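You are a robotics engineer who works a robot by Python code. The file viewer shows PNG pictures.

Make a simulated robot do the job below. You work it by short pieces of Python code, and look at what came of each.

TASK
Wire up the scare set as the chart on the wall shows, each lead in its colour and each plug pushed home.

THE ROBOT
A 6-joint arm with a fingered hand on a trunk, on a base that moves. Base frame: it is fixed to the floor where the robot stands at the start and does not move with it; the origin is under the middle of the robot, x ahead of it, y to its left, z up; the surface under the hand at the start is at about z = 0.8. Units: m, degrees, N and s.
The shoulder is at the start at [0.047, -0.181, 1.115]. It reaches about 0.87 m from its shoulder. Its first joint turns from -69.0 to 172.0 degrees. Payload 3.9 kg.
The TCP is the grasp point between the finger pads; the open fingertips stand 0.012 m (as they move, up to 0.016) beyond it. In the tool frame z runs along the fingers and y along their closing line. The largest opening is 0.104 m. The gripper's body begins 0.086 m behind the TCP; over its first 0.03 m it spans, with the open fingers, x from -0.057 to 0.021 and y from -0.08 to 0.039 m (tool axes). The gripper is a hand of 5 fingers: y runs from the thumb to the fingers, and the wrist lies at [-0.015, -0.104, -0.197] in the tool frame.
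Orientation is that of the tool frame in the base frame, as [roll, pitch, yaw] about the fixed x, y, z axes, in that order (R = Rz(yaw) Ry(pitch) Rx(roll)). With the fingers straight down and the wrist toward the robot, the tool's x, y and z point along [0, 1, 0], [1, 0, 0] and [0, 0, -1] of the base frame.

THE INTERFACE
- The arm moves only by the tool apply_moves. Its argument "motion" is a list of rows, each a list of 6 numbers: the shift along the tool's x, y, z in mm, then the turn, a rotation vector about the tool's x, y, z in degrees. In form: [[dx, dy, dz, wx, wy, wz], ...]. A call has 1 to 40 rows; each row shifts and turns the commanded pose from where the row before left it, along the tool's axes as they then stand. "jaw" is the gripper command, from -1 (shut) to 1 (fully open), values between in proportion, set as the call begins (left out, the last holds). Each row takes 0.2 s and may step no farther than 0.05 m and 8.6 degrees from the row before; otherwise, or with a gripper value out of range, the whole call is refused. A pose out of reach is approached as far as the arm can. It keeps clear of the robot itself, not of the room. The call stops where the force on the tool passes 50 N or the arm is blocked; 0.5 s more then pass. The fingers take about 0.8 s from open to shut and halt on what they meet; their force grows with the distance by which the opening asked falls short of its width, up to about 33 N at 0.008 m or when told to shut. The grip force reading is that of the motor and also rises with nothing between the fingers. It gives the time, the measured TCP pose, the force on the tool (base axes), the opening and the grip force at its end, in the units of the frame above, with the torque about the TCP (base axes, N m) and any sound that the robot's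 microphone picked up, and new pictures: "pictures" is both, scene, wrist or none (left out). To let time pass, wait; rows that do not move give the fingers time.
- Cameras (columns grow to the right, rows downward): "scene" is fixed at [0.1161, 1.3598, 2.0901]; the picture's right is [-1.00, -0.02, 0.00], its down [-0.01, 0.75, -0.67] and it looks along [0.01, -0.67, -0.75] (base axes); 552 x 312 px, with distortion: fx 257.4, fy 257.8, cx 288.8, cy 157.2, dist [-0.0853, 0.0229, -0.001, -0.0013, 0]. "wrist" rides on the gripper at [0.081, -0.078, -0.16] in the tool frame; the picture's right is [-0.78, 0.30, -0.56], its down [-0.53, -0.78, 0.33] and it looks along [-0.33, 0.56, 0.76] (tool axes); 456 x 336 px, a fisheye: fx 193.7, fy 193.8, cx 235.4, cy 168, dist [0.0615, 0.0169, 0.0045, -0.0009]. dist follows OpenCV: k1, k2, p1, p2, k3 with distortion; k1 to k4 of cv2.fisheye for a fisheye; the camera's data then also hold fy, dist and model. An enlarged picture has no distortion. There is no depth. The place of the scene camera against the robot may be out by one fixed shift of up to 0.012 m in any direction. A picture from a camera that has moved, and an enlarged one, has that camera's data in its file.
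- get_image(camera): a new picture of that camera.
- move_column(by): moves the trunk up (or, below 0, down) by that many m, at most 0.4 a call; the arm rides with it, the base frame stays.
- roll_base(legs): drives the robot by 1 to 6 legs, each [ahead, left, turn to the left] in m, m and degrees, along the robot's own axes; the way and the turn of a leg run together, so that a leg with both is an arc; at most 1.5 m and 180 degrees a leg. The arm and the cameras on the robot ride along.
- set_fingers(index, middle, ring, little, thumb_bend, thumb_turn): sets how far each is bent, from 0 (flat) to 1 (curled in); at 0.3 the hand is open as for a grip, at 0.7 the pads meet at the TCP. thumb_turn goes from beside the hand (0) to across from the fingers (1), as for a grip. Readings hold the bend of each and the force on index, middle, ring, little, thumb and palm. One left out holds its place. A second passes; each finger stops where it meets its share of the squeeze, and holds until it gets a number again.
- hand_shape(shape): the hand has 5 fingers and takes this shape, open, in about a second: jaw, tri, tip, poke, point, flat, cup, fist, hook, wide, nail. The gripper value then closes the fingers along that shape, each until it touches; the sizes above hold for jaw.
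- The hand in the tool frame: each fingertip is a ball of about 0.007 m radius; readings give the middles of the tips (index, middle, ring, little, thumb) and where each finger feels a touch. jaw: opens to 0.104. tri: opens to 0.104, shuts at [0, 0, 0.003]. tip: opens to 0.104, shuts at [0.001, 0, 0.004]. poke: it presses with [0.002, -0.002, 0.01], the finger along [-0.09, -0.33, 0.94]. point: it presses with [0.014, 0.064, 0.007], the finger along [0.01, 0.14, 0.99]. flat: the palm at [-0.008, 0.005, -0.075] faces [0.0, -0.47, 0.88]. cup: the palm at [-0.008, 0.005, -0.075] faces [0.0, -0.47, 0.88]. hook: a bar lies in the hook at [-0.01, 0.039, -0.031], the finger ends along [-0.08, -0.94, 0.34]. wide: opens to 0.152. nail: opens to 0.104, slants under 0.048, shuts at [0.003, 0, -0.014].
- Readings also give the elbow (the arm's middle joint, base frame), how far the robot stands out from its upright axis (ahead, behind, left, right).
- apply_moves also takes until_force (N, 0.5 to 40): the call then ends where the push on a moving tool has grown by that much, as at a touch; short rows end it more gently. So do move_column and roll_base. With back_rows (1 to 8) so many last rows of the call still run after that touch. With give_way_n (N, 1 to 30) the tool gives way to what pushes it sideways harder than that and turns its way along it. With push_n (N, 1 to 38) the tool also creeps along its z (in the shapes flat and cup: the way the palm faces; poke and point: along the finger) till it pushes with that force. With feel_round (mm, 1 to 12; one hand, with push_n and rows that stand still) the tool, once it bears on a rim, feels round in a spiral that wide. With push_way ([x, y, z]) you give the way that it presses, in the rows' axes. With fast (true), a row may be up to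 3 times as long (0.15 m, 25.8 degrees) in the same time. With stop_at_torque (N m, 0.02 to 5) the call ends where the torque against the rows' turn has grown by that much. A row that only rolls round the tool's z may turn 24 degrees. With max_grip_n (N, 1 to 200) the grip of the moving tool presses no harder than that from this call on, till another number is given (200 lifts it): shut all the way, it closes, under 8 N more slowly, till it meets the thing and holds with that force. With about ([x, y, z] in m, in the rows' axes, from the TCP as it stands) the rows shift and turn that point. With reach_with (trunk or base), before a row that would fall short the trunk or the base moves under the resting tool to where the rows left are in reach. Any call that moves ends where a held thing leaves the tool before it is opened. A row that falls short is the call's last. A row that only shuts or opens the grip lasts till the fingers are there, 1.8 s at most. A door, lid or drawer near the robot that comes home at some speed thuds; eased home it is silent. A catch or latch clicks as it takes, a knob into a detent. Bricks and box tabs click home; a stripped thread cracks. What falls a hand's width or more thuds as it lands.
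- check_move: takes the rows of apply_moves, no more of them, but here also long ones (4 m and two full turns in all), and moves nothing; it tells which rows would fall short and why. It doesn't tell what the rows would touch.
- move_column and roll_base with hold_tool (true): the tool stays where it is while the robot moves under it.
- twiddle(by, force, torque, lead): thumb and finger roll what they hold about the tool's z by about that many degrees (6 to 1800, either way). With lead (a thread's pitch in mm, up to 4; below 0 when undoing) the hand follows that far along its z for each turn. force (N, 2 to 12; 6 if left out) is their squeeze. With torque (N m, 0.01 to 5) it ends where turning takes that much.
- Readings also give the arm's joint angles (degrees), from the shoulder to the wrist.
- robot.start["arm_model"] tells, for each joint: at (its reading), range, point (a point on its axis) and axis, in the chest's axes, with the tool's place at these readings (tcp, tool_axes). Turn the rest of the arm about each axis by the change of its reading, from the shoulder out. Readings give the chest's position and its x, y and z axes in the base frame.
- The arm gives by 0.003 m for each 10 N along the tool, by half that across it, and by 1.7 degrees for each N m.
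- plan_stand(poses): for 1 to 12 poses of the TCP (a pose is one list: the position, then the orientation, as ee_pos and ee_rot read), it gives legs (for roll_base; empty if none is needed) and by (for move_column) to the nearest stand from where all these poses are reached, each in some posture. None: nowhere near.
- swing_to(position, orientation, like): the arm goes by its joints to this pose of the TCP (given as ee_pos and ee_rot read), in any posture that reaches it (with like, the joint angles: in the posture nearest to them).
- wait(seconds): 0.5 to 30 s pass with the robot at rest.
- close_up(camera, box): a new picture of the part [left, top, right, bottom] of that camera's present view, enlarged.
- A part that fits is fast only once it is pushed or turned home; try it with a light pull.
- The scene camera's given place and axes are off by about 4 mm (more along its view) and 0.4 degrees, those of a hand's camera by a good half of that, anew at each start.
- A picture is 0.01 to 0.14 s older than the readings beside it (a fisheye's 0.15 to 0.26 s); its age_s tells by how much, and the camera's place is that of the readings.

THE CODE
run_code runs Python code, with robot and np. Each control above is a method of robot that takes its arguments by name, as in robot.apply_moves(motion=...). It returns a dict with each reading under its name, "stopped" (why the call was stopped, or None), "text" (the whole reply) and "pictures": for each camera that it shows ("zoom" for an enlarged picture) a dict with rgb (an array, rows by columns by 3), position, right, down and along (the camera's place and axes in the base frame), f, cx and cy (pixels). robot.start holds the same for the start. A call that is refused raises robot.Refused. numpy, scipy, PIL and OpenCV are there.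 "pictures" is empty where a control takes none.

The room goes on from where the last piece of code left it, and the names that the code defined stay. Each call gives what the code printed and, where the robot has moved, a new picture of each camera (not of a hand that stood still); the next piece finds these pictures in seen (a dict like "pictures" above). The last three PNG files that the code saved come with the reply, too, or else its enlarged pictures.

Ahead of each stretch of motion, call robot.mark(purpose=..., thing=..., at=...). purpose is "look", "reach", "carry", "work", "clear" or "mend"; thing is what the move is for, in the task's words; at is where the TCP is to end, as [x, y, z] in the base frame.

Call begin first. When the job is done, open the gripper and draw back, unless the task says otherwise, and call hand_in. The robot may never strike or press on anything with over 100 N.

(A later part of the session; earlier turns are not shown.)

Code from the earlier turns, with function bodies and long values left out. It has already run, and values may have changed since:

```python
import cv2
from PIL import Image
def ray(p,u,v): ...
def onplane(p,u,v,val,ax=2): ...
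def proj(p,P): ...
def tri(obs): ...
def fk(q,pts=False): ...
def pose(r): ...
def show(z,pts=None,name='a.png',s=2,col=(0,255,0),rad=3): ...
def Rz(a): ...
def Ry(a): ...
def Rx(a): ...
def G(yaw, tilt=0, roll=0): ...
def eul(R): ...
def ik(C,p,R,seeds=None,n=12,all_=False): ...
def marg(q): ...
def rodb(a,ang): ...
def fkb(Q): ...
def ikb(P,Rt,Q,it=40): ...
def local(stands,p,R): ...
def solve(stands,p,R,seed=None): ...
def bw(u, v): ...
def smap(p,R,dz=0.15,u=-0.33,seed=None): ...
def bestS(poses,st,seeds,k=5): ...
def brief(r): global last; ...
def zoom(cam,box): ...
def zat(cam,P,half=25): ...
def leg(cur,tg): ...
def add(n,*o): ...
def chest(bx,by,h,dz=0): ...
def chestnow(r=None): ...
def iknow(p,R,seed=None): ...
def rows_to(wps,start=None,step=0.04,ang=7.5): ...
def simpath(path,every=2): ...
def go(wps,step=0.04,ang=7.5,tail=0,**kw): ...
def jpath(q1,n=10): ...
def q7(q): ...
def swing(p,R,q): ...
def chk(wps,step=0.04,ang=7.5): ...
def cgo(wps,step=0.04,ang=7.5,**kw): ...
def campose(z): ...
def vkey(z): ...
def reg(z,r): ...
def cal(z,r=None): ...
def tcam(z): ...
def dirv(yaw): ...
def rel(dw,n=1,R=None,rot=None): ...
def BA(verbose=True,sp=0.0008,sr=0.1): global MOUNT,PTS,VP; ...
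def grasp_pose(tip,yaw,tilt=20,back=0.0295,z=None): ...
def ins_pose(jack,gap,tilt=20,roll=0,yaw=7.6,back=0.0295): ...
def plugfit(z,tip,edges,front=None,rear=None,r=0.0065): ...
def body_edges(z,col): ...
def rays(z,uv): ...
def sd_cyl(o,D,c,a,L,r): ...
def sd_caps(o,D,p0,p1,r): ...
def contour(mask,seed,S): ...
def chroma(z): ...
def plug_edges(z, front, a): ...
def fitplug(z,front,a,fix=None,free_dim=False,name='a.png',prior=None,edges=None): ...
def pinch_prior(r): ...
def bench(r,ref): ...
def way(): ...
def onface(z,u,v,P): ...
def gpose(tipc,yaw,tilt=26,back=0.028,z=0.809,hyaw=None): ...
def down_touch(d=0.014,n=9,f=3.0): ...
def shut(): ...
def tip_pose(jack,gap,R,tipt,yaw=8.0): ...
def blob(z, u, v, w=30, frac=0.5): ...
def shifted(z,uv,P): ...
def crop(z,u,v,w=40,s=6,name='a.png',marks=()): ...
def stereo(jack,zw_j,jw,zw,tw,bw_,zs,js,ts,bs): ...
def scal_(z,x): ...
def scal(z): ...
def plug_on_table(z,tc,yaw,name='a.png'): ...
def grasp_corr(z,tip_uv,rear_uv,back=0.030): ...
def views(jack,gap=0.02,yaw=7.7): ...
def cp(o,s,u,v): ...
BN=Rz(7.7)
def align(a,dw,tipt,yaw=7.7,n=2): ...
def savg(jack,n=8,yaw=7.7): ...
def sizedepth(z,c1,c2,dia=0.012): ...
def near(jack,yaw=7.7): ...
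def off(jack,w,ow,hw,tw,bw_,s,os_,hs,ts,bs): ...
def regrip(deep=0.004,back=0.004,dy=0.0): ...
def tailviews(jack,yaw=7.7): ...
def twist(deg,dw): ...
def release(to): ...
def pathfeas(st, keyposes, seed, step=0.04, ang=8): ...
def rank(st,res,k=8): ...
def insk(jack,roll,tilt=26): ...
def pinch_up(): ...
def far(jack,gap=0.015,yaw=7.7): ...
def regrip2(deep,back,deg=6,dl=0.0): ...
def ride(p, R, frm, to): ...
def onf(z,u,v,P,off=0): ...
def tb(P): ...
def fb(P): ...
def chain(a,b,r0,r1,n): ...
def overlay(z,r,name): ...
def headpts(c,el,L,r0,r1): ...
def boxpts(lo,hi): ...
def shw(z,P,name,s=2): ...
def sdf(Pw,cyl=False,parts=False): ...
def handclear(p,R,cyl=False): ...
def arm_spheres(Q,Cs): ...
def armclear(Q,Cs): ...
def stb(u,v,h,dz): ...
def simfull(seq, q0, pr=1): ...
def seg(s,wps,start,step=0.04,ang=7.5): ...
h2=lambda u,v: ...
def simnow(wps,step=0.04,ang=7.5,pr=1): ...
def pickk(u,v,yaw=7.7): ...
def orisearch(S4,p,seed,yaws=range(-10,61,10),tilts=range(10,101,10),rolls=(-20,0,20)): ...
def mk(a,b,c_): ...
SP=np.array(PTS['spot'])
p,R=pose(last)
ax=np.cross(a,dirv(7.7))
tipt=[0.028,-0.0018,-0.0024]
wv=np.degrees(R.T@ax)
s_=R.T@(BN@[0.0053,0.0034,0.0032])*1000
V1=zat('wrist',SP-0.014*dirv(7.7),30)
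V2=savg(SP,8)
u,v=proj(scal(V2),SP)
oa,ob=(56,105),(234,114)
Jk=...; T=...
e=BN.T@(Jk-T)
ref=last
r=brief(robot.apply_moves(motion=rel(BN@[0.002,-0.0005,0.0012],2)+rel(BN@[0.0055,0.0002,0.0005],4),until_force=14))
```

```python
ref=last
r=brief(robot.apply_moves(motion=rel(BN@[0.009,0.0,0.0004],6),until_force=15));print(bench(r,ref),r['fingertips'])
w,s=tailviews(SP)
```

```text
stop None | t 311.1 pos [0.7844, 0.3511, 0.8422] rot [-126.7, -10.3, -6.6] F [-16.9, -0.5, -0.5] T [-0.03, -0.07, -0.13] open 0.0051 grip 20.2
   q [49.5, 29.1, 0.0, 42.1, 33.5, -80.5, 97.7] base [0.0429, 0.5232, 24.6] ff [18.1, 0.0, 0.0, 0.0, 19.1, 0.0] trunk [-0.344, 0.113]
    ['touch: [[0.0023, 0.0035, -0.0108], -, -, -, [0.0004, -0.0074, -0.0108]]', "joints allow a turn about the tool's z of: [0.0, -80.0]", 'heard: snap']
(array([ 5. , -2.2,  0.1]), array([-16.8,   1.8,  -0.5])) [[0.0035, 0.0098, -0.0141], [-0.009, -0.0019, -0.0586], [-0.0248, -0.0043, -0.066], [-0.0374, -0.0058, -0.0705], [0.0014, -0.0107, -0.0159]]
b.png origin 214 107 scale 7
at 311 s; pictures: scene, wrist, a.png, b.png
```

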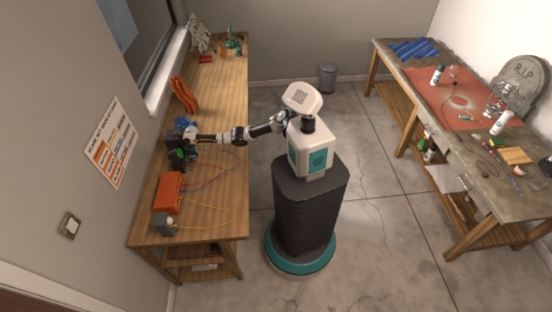

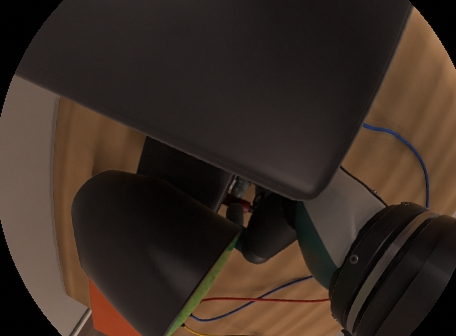

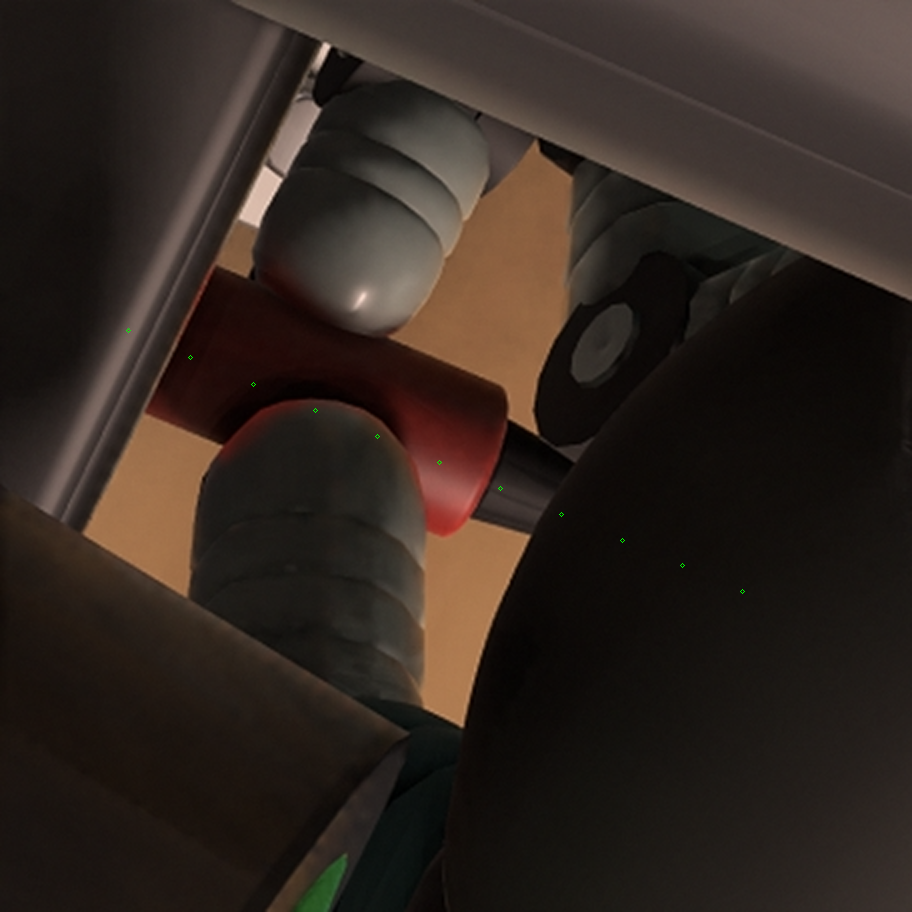

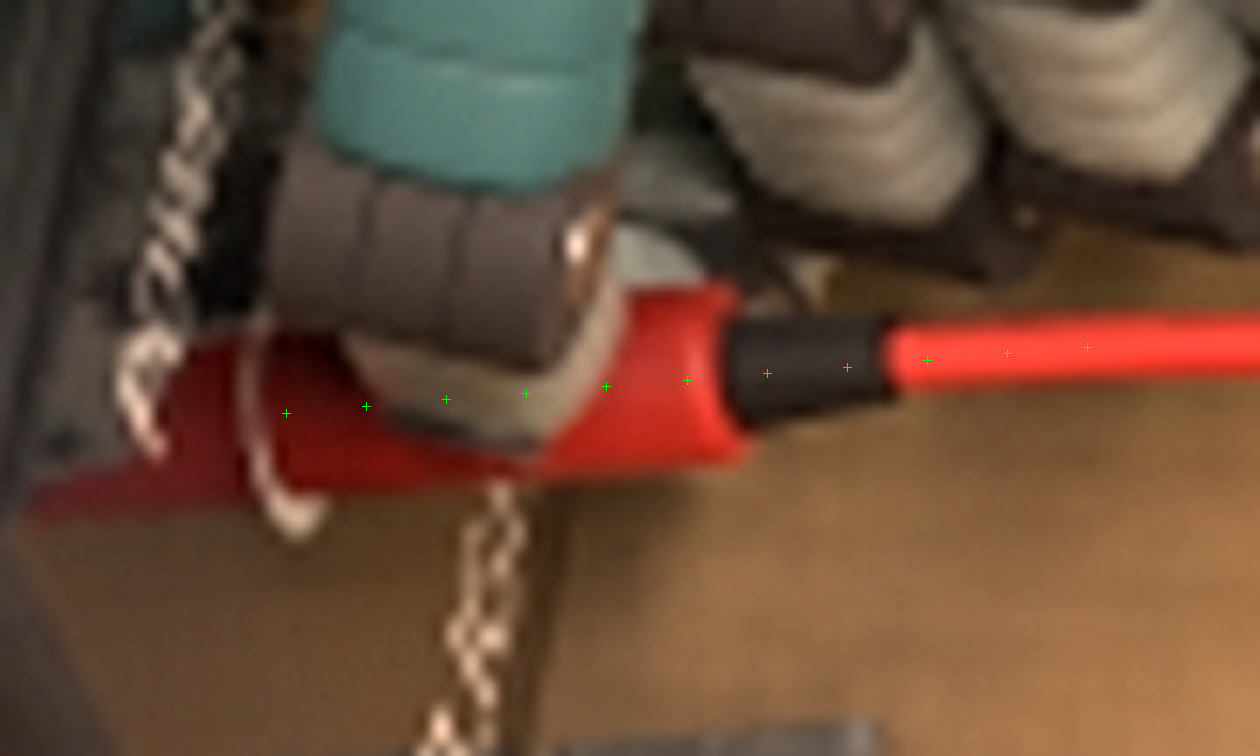

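```python
ref=last
robot.mark(purpose='work',thing='light pull on the red plug in the spotlight',at=(pose(last)[0]+BN@[-0.003,0,0]).tolist())
r=brief(robot.apply_moves(motion=rel(BN@[-0.0108,-0.0005,0],4)+[[0]*6]*3));print(bench(r,ref),r['fingertips'])
w,s=tailviews(SP)
p,R=pose(last)
wp=[(p+R@[-0.002,0,-0.018]+BN@[-0.008,0,0],R,0.012),(fb([-0.075,0.0,0.085]),G(8,24,45)),(fb([-0.16,0.03,0.17]),G(14,36,18))]
simnow(wp,0.03);print(chk(wp,0.03))
```

```text
stop None | t 312.5 pos [0.7824, 0.3536, 0.8425] rot [-126.5, -10.8, -6.6] F [4.1, -0.9, -2.5] T [0.02, 0.03, 0.1] open 0.0048 grip 20.2
   q [45.6, 29.8, 0.0, 48.8, 35.1, -82.1, 100.1] base [0.0431, 0.5232, 24.6] ff [19.1, 0.0, 0.0, 0.1, 18.2, 0.1] trunk [-0.344, 0.113]
    ['mean force: [3.71, -1.28, -2.23]', 'touch: [[0.0052, 0.0047, -0.0087], -, -, -, [0.0031, -0.0063, -0.0105]]', "joints allow a turn about the tool's z of: [10.0, -80.0]"]
(array([-1.6,  2.7,  0.3]), array([ 3.9, -1.4, -2.5])) [[0.0037, 0.0087, -0.0126], [-0.009, -0.0019, -0.0586], [-0.0248, -0.0043, -0.066], [-0.0374, -0.0058, -0.0705], [0.0027, -0.011, -0.0155]]
b.png origin 214 107 scale 7
0 [-0.022  0.003  0.048] [ 45.  31.  50.  36. -83. 100.] e0.000 sv0.055 arm 68 (10, 'head')
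1 [-0.03  -0.004  0.053] [ 42.  33.  54.  38. -84. 101.] e0.000 sv0.061 arm 77 (15, 'head')
2 [-0.052 -0.002  0.069] [ 32.  35.  73.  38. -87. 112.] e0.000 sv0.087 arm 113 (37, 'head')
3 [-0.075 -0.     0.085] [ 24.  37.  86.  37. -89. 120.] e0.000 sv0.096 arm 149 (58, 'head')
4 [-0.092  0.006  0.102] [ 20.  37.  95.  31. -92. 124.] e0.000 sv0.095 arm 159 (77, 'head')
5 [-0.109  0.012  0.119] [ 17.  36. 103.  25. -96. 125.] e0.000 sv0.088 arm 156 (94, 'head')
6 [-0.126  0.018  0.136] [  15.   34.  110.   17. -100.  125.] e0.000 sv0.080 arm 152 (113, 'head')
7 [-0.143  0.024  0.153] [  14.   30.  115.    8. -104.  122.] e0.000 sv0.075 arm 146 (135, 'head')
8 [-0.16  0.03  0.17] [  14.   25.  119.   -2. -107.  117.] e0.000 sv0.073 arm 140 (157, 'head')
True
at 313 s; pictures: scene, wrist, a.png, b.png
```

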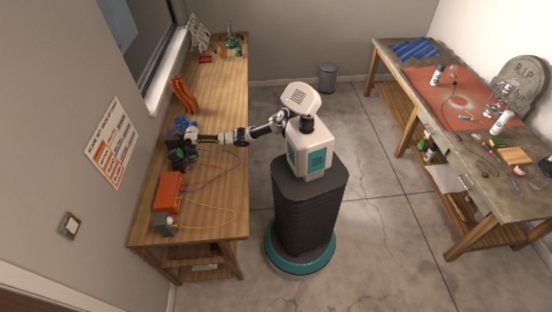

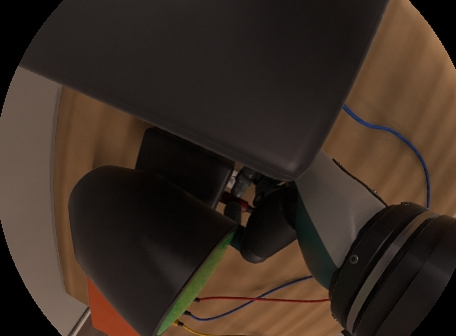

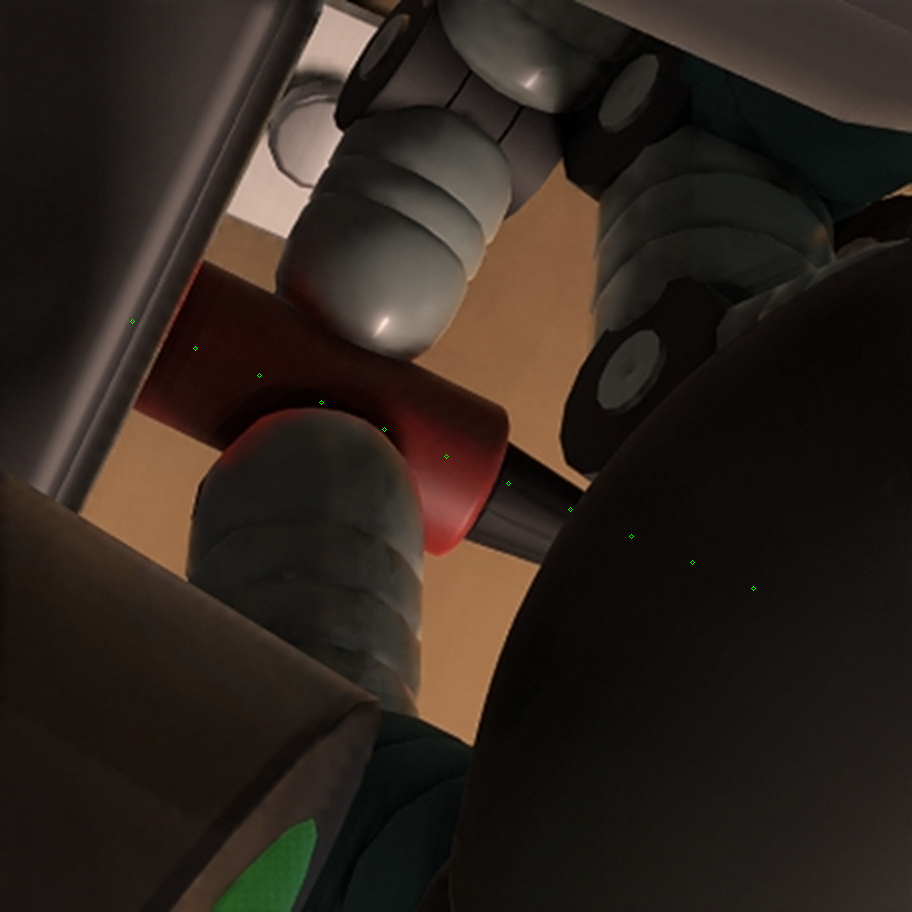

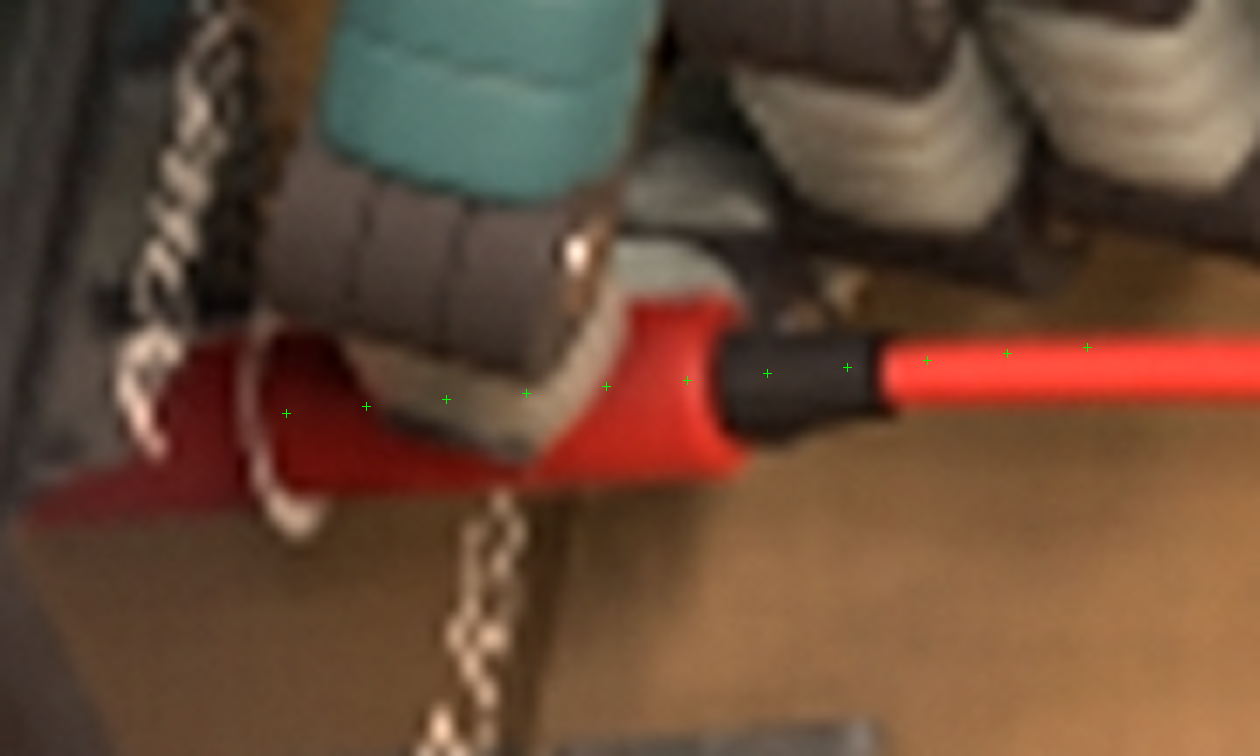

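```python
robot.mark(purpose='clear',thing='red plug in the spotlight',at=fb([-0.16,0.03,0.17]).tolist())
brief(robot.apply_moves(motion=[[0]*6],jaw=-0.6))
p,R=pose(last)
r=cgo([(p+R@[-0.002,0,-0.018]+BN@[-0.008,0,0],R,0.012),wp[1]],step=0.03)
r=cgo([wp[2]],step=0.03,jaw=1,tail=2)
sc=robot.get_image(camera='scene')['pictures']['scene'];u,v=proj(scal(sc),fb([-0.12,0.15,0.03]))
z=zoom('scene',[u-100,v-57,u+100,v+57]);show(z,None,'a.png',2)
J={'sens':(0.7397,0.7776),'MOTION':(0.763,0.6036),'AUDIO':(0.769,0.5592),'FLASH':(0.775,0.5146),'spot':(0.7976,0.3461),'spk':(0.8147,0.2174)}
ims=[]
for k,xy in J.items():
    jk=np.array([*xy,0.851]);s=savg(jk,4);S_=scal(s);u,v=proj(S_,jk-0.016*dirv(7.7))
    im=np.clip(s['rgb'],0,255).astype(np.uint8).copy();im=cv2.resize(im,None,fx=3,fy=3,interpolation=cv2.INTER_CUBIC)
    for dd in(0,0.028,0.038):
        a_,b_=proj(S_,jk-dd*dirv(7.7));cv2.drawMarker(im,(int((a_+.5)*3),int((b_+.5)*3)),(0,255,0),cv2.MARKER_CROSS,9,1)
    c_=im[max(int(v*3)-150,0):int(v*3)+150,int(u*3)-300:int(u*3)+300];c_=cv2.resize(c_,(600,300));cv2.putText(c_,k,(5,20),0,0.7,(255,255,255),2);ims.append(c_)
Image.fromarray(np.vstack([np.hstack(ims[i:i+2]) for i in(0,2,4)])).save('b.png')
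```

```text
stop None | t 314.3 pos [0.7819, 0.3537, 0.8429] rot [-126.6, -10.8, -6.5] F [0.7, 0.6, 0.3] T [0.01, 0.03, 0.01] open 0.022 grip 0.0
   q [45.9, 29.7, 0.0, 48.3, 34.9, -82.0, 99.9] base [0.043, 0.5232, 24.6] ff [0.0, 0.0, 0.0, 0.0, 0.0, 0.1] trunk [-0.344, 0.113]
    ['mean force: [0.64, -0.46, -0.57]', "joints allow a turn about the tool's z of: [10.0, -80.0]"]
stop None | t 316.3 pos [0.7234, 0.3342, 0.8867] rot [-132.4, -16.7, -9.6] F [-0.5, -0.5, -0.2] T [-0.01, -0.03, -0.04] open 0.0217 grip 0.0
   q [24.0, 37.5, 0.0, 87.2, 36.9, -90.0, 120.7] base [0.043, 0.5232, 24.6] ff [0.0, 0.0, 0.1, 0.0, 0.0, 0.0] trunk [-0.344, 0.113]
    ["joints allow a turn about the tool's z of: [60.0, -90.0]"]
   err mm [ 0.1 -1.9  1.7] deg [ 0.01  0.01 -0.12]
stop None | t 318.8 pos [0.6292, 0.355, 0.9688] rot [-157.9, -34.2, 1.1] F [0.8, 0.4, -0.5] T [0.0, 0.02, -0.02] open 0.0966 grip 0.0
   q [13.2, 24.2, 0.0, 120.9, -3.7, -107.4, 116.7] base [0.043, 0.5232, 24.6] ff [0.0, 0.0, 0.0, 0.0, 0.0, 0.0] trunk [-0.344, 0.113]
    ['mean force: [-0.29, -0.16, 0.36]', "joints allow a turn about the tool's z of: [10.0, -70.0]"]
   err mm [-5.8  0.6 -1.2] deg [ 0.19 -0.21 -0.12]
at 322 s; pictures: scene, wrist, a.png, b.png
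```

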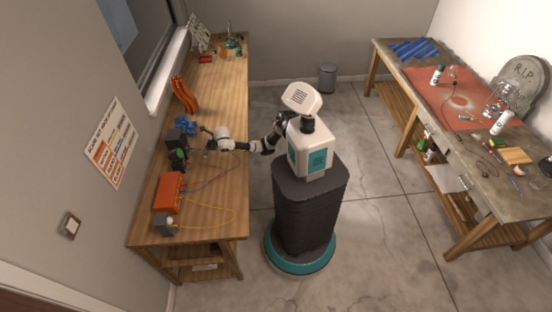

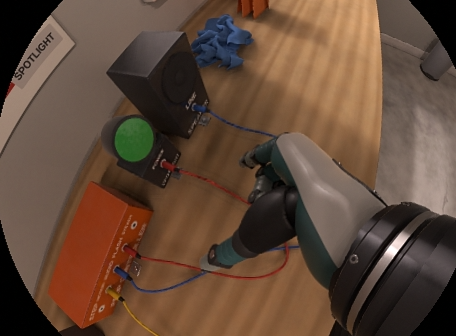

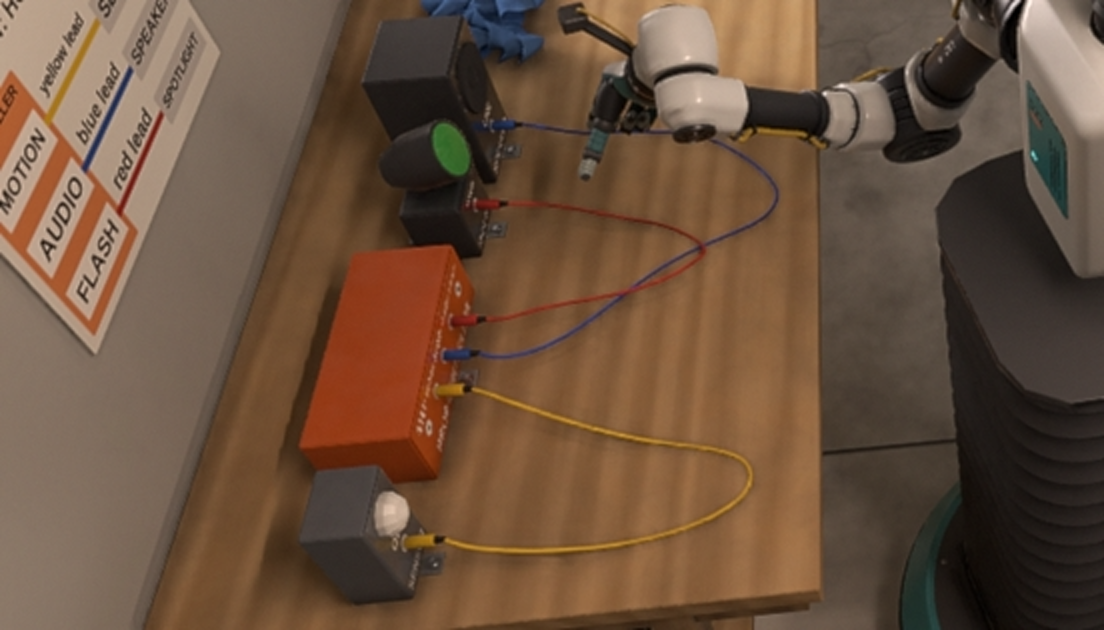

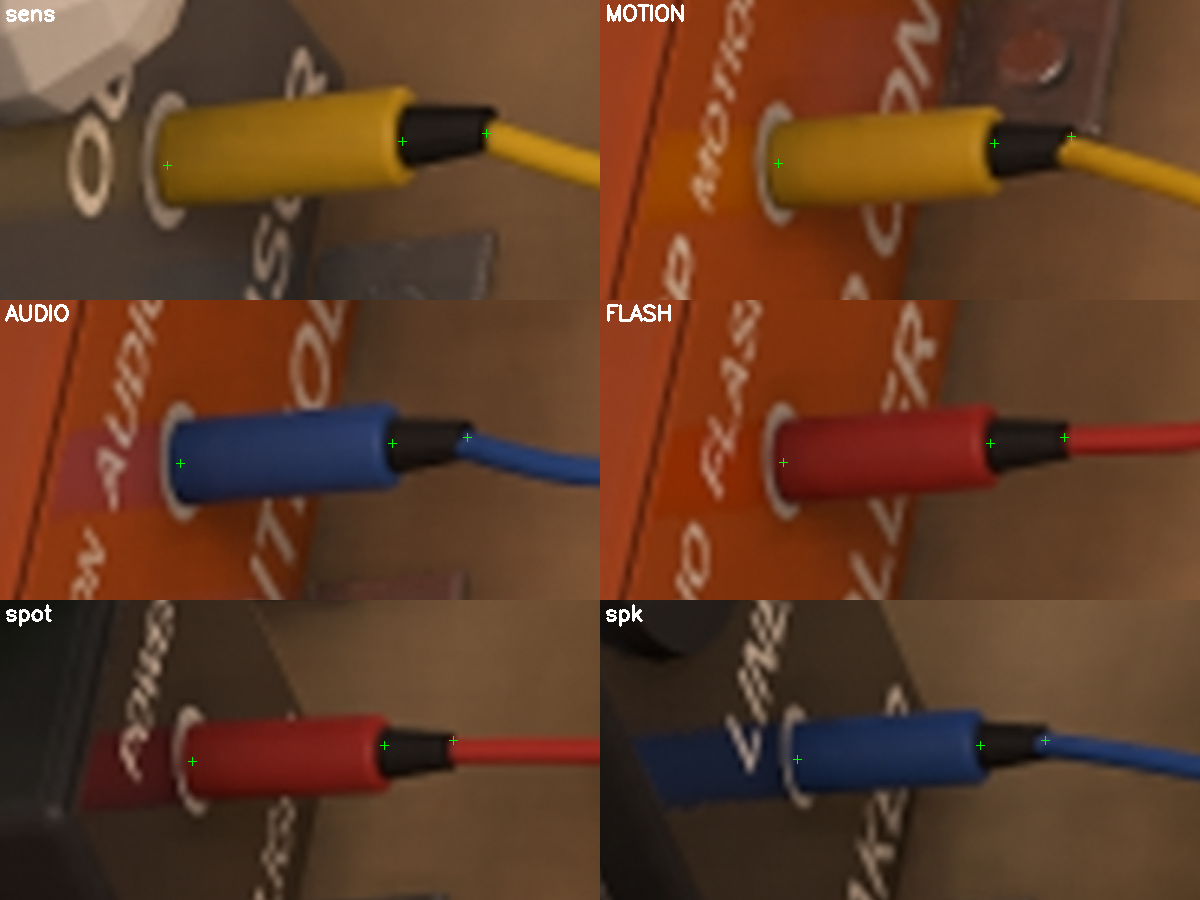

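```python
z=zoom('scene',[70,90,170,196]);show(z,None,'a.png',2)
w=zat('wrist',np.array([0.772,0.54,0.851]),48);show(w,None,'b.png',2)
w=zat('wrist',np.array([0.805,0.285,0.851]),48);show(w,None,'c.png',2)
```

```text
at 326 s; pictures: a.png, b.png, c.png
```

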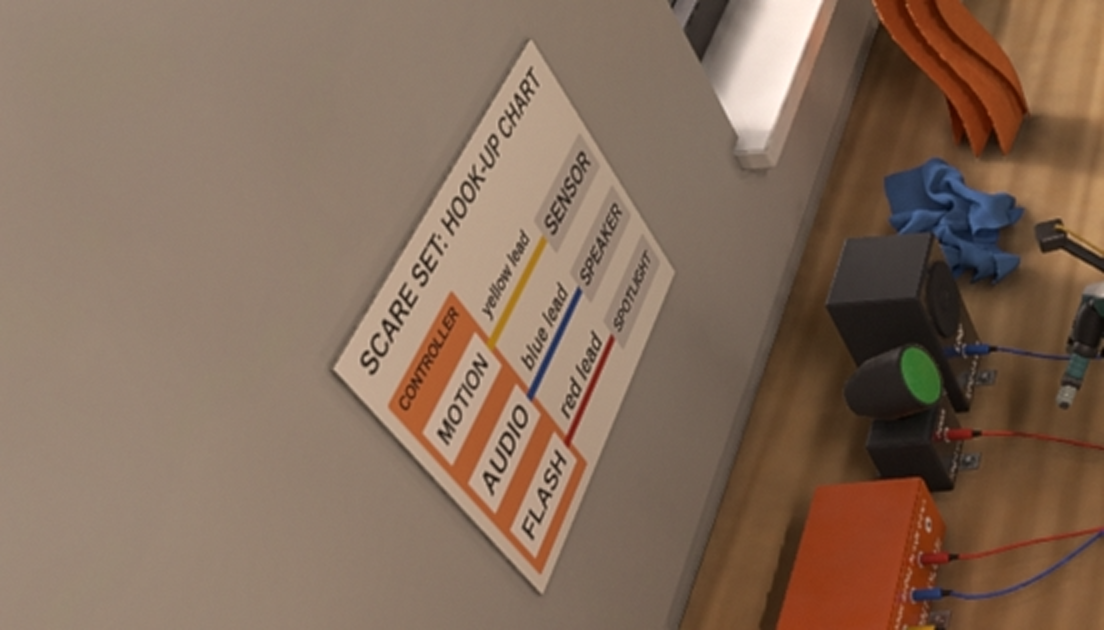

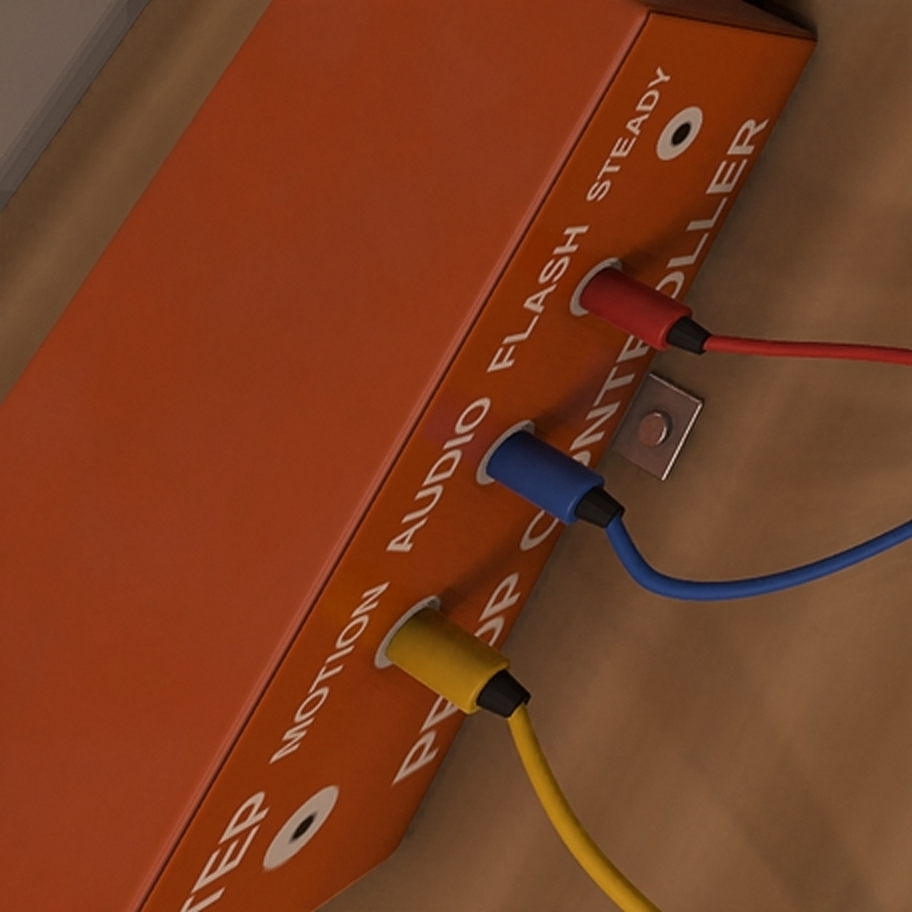

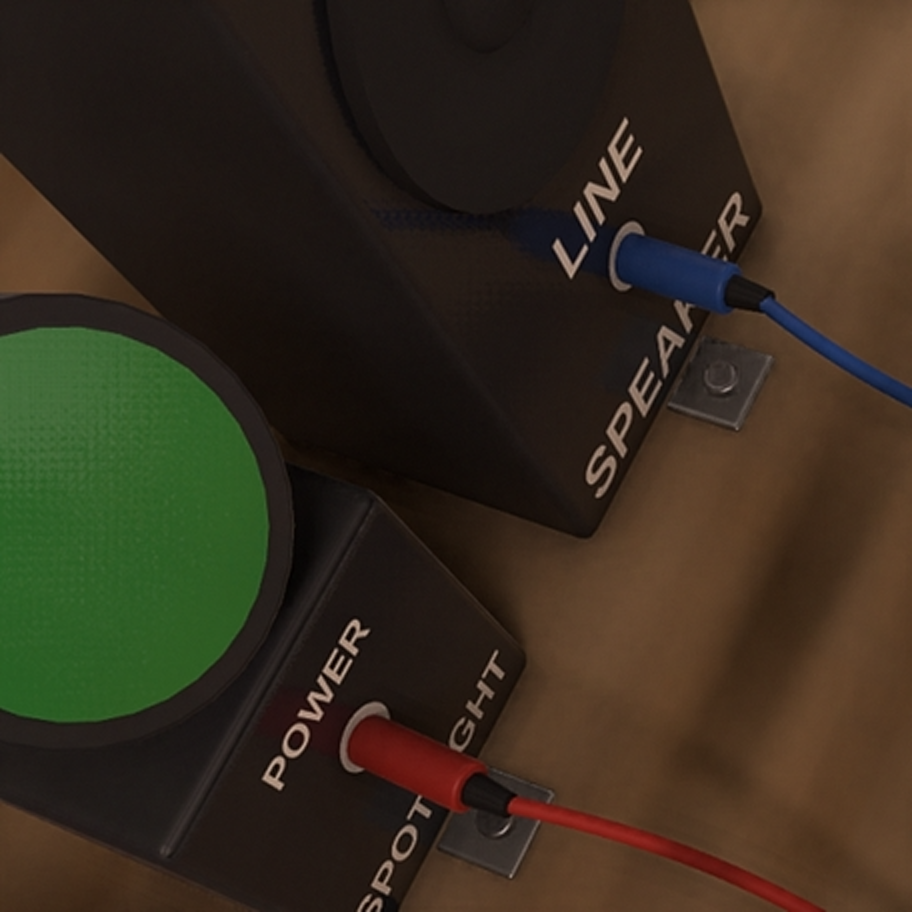

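Request:
hand_in()

```text
Handed in.
```

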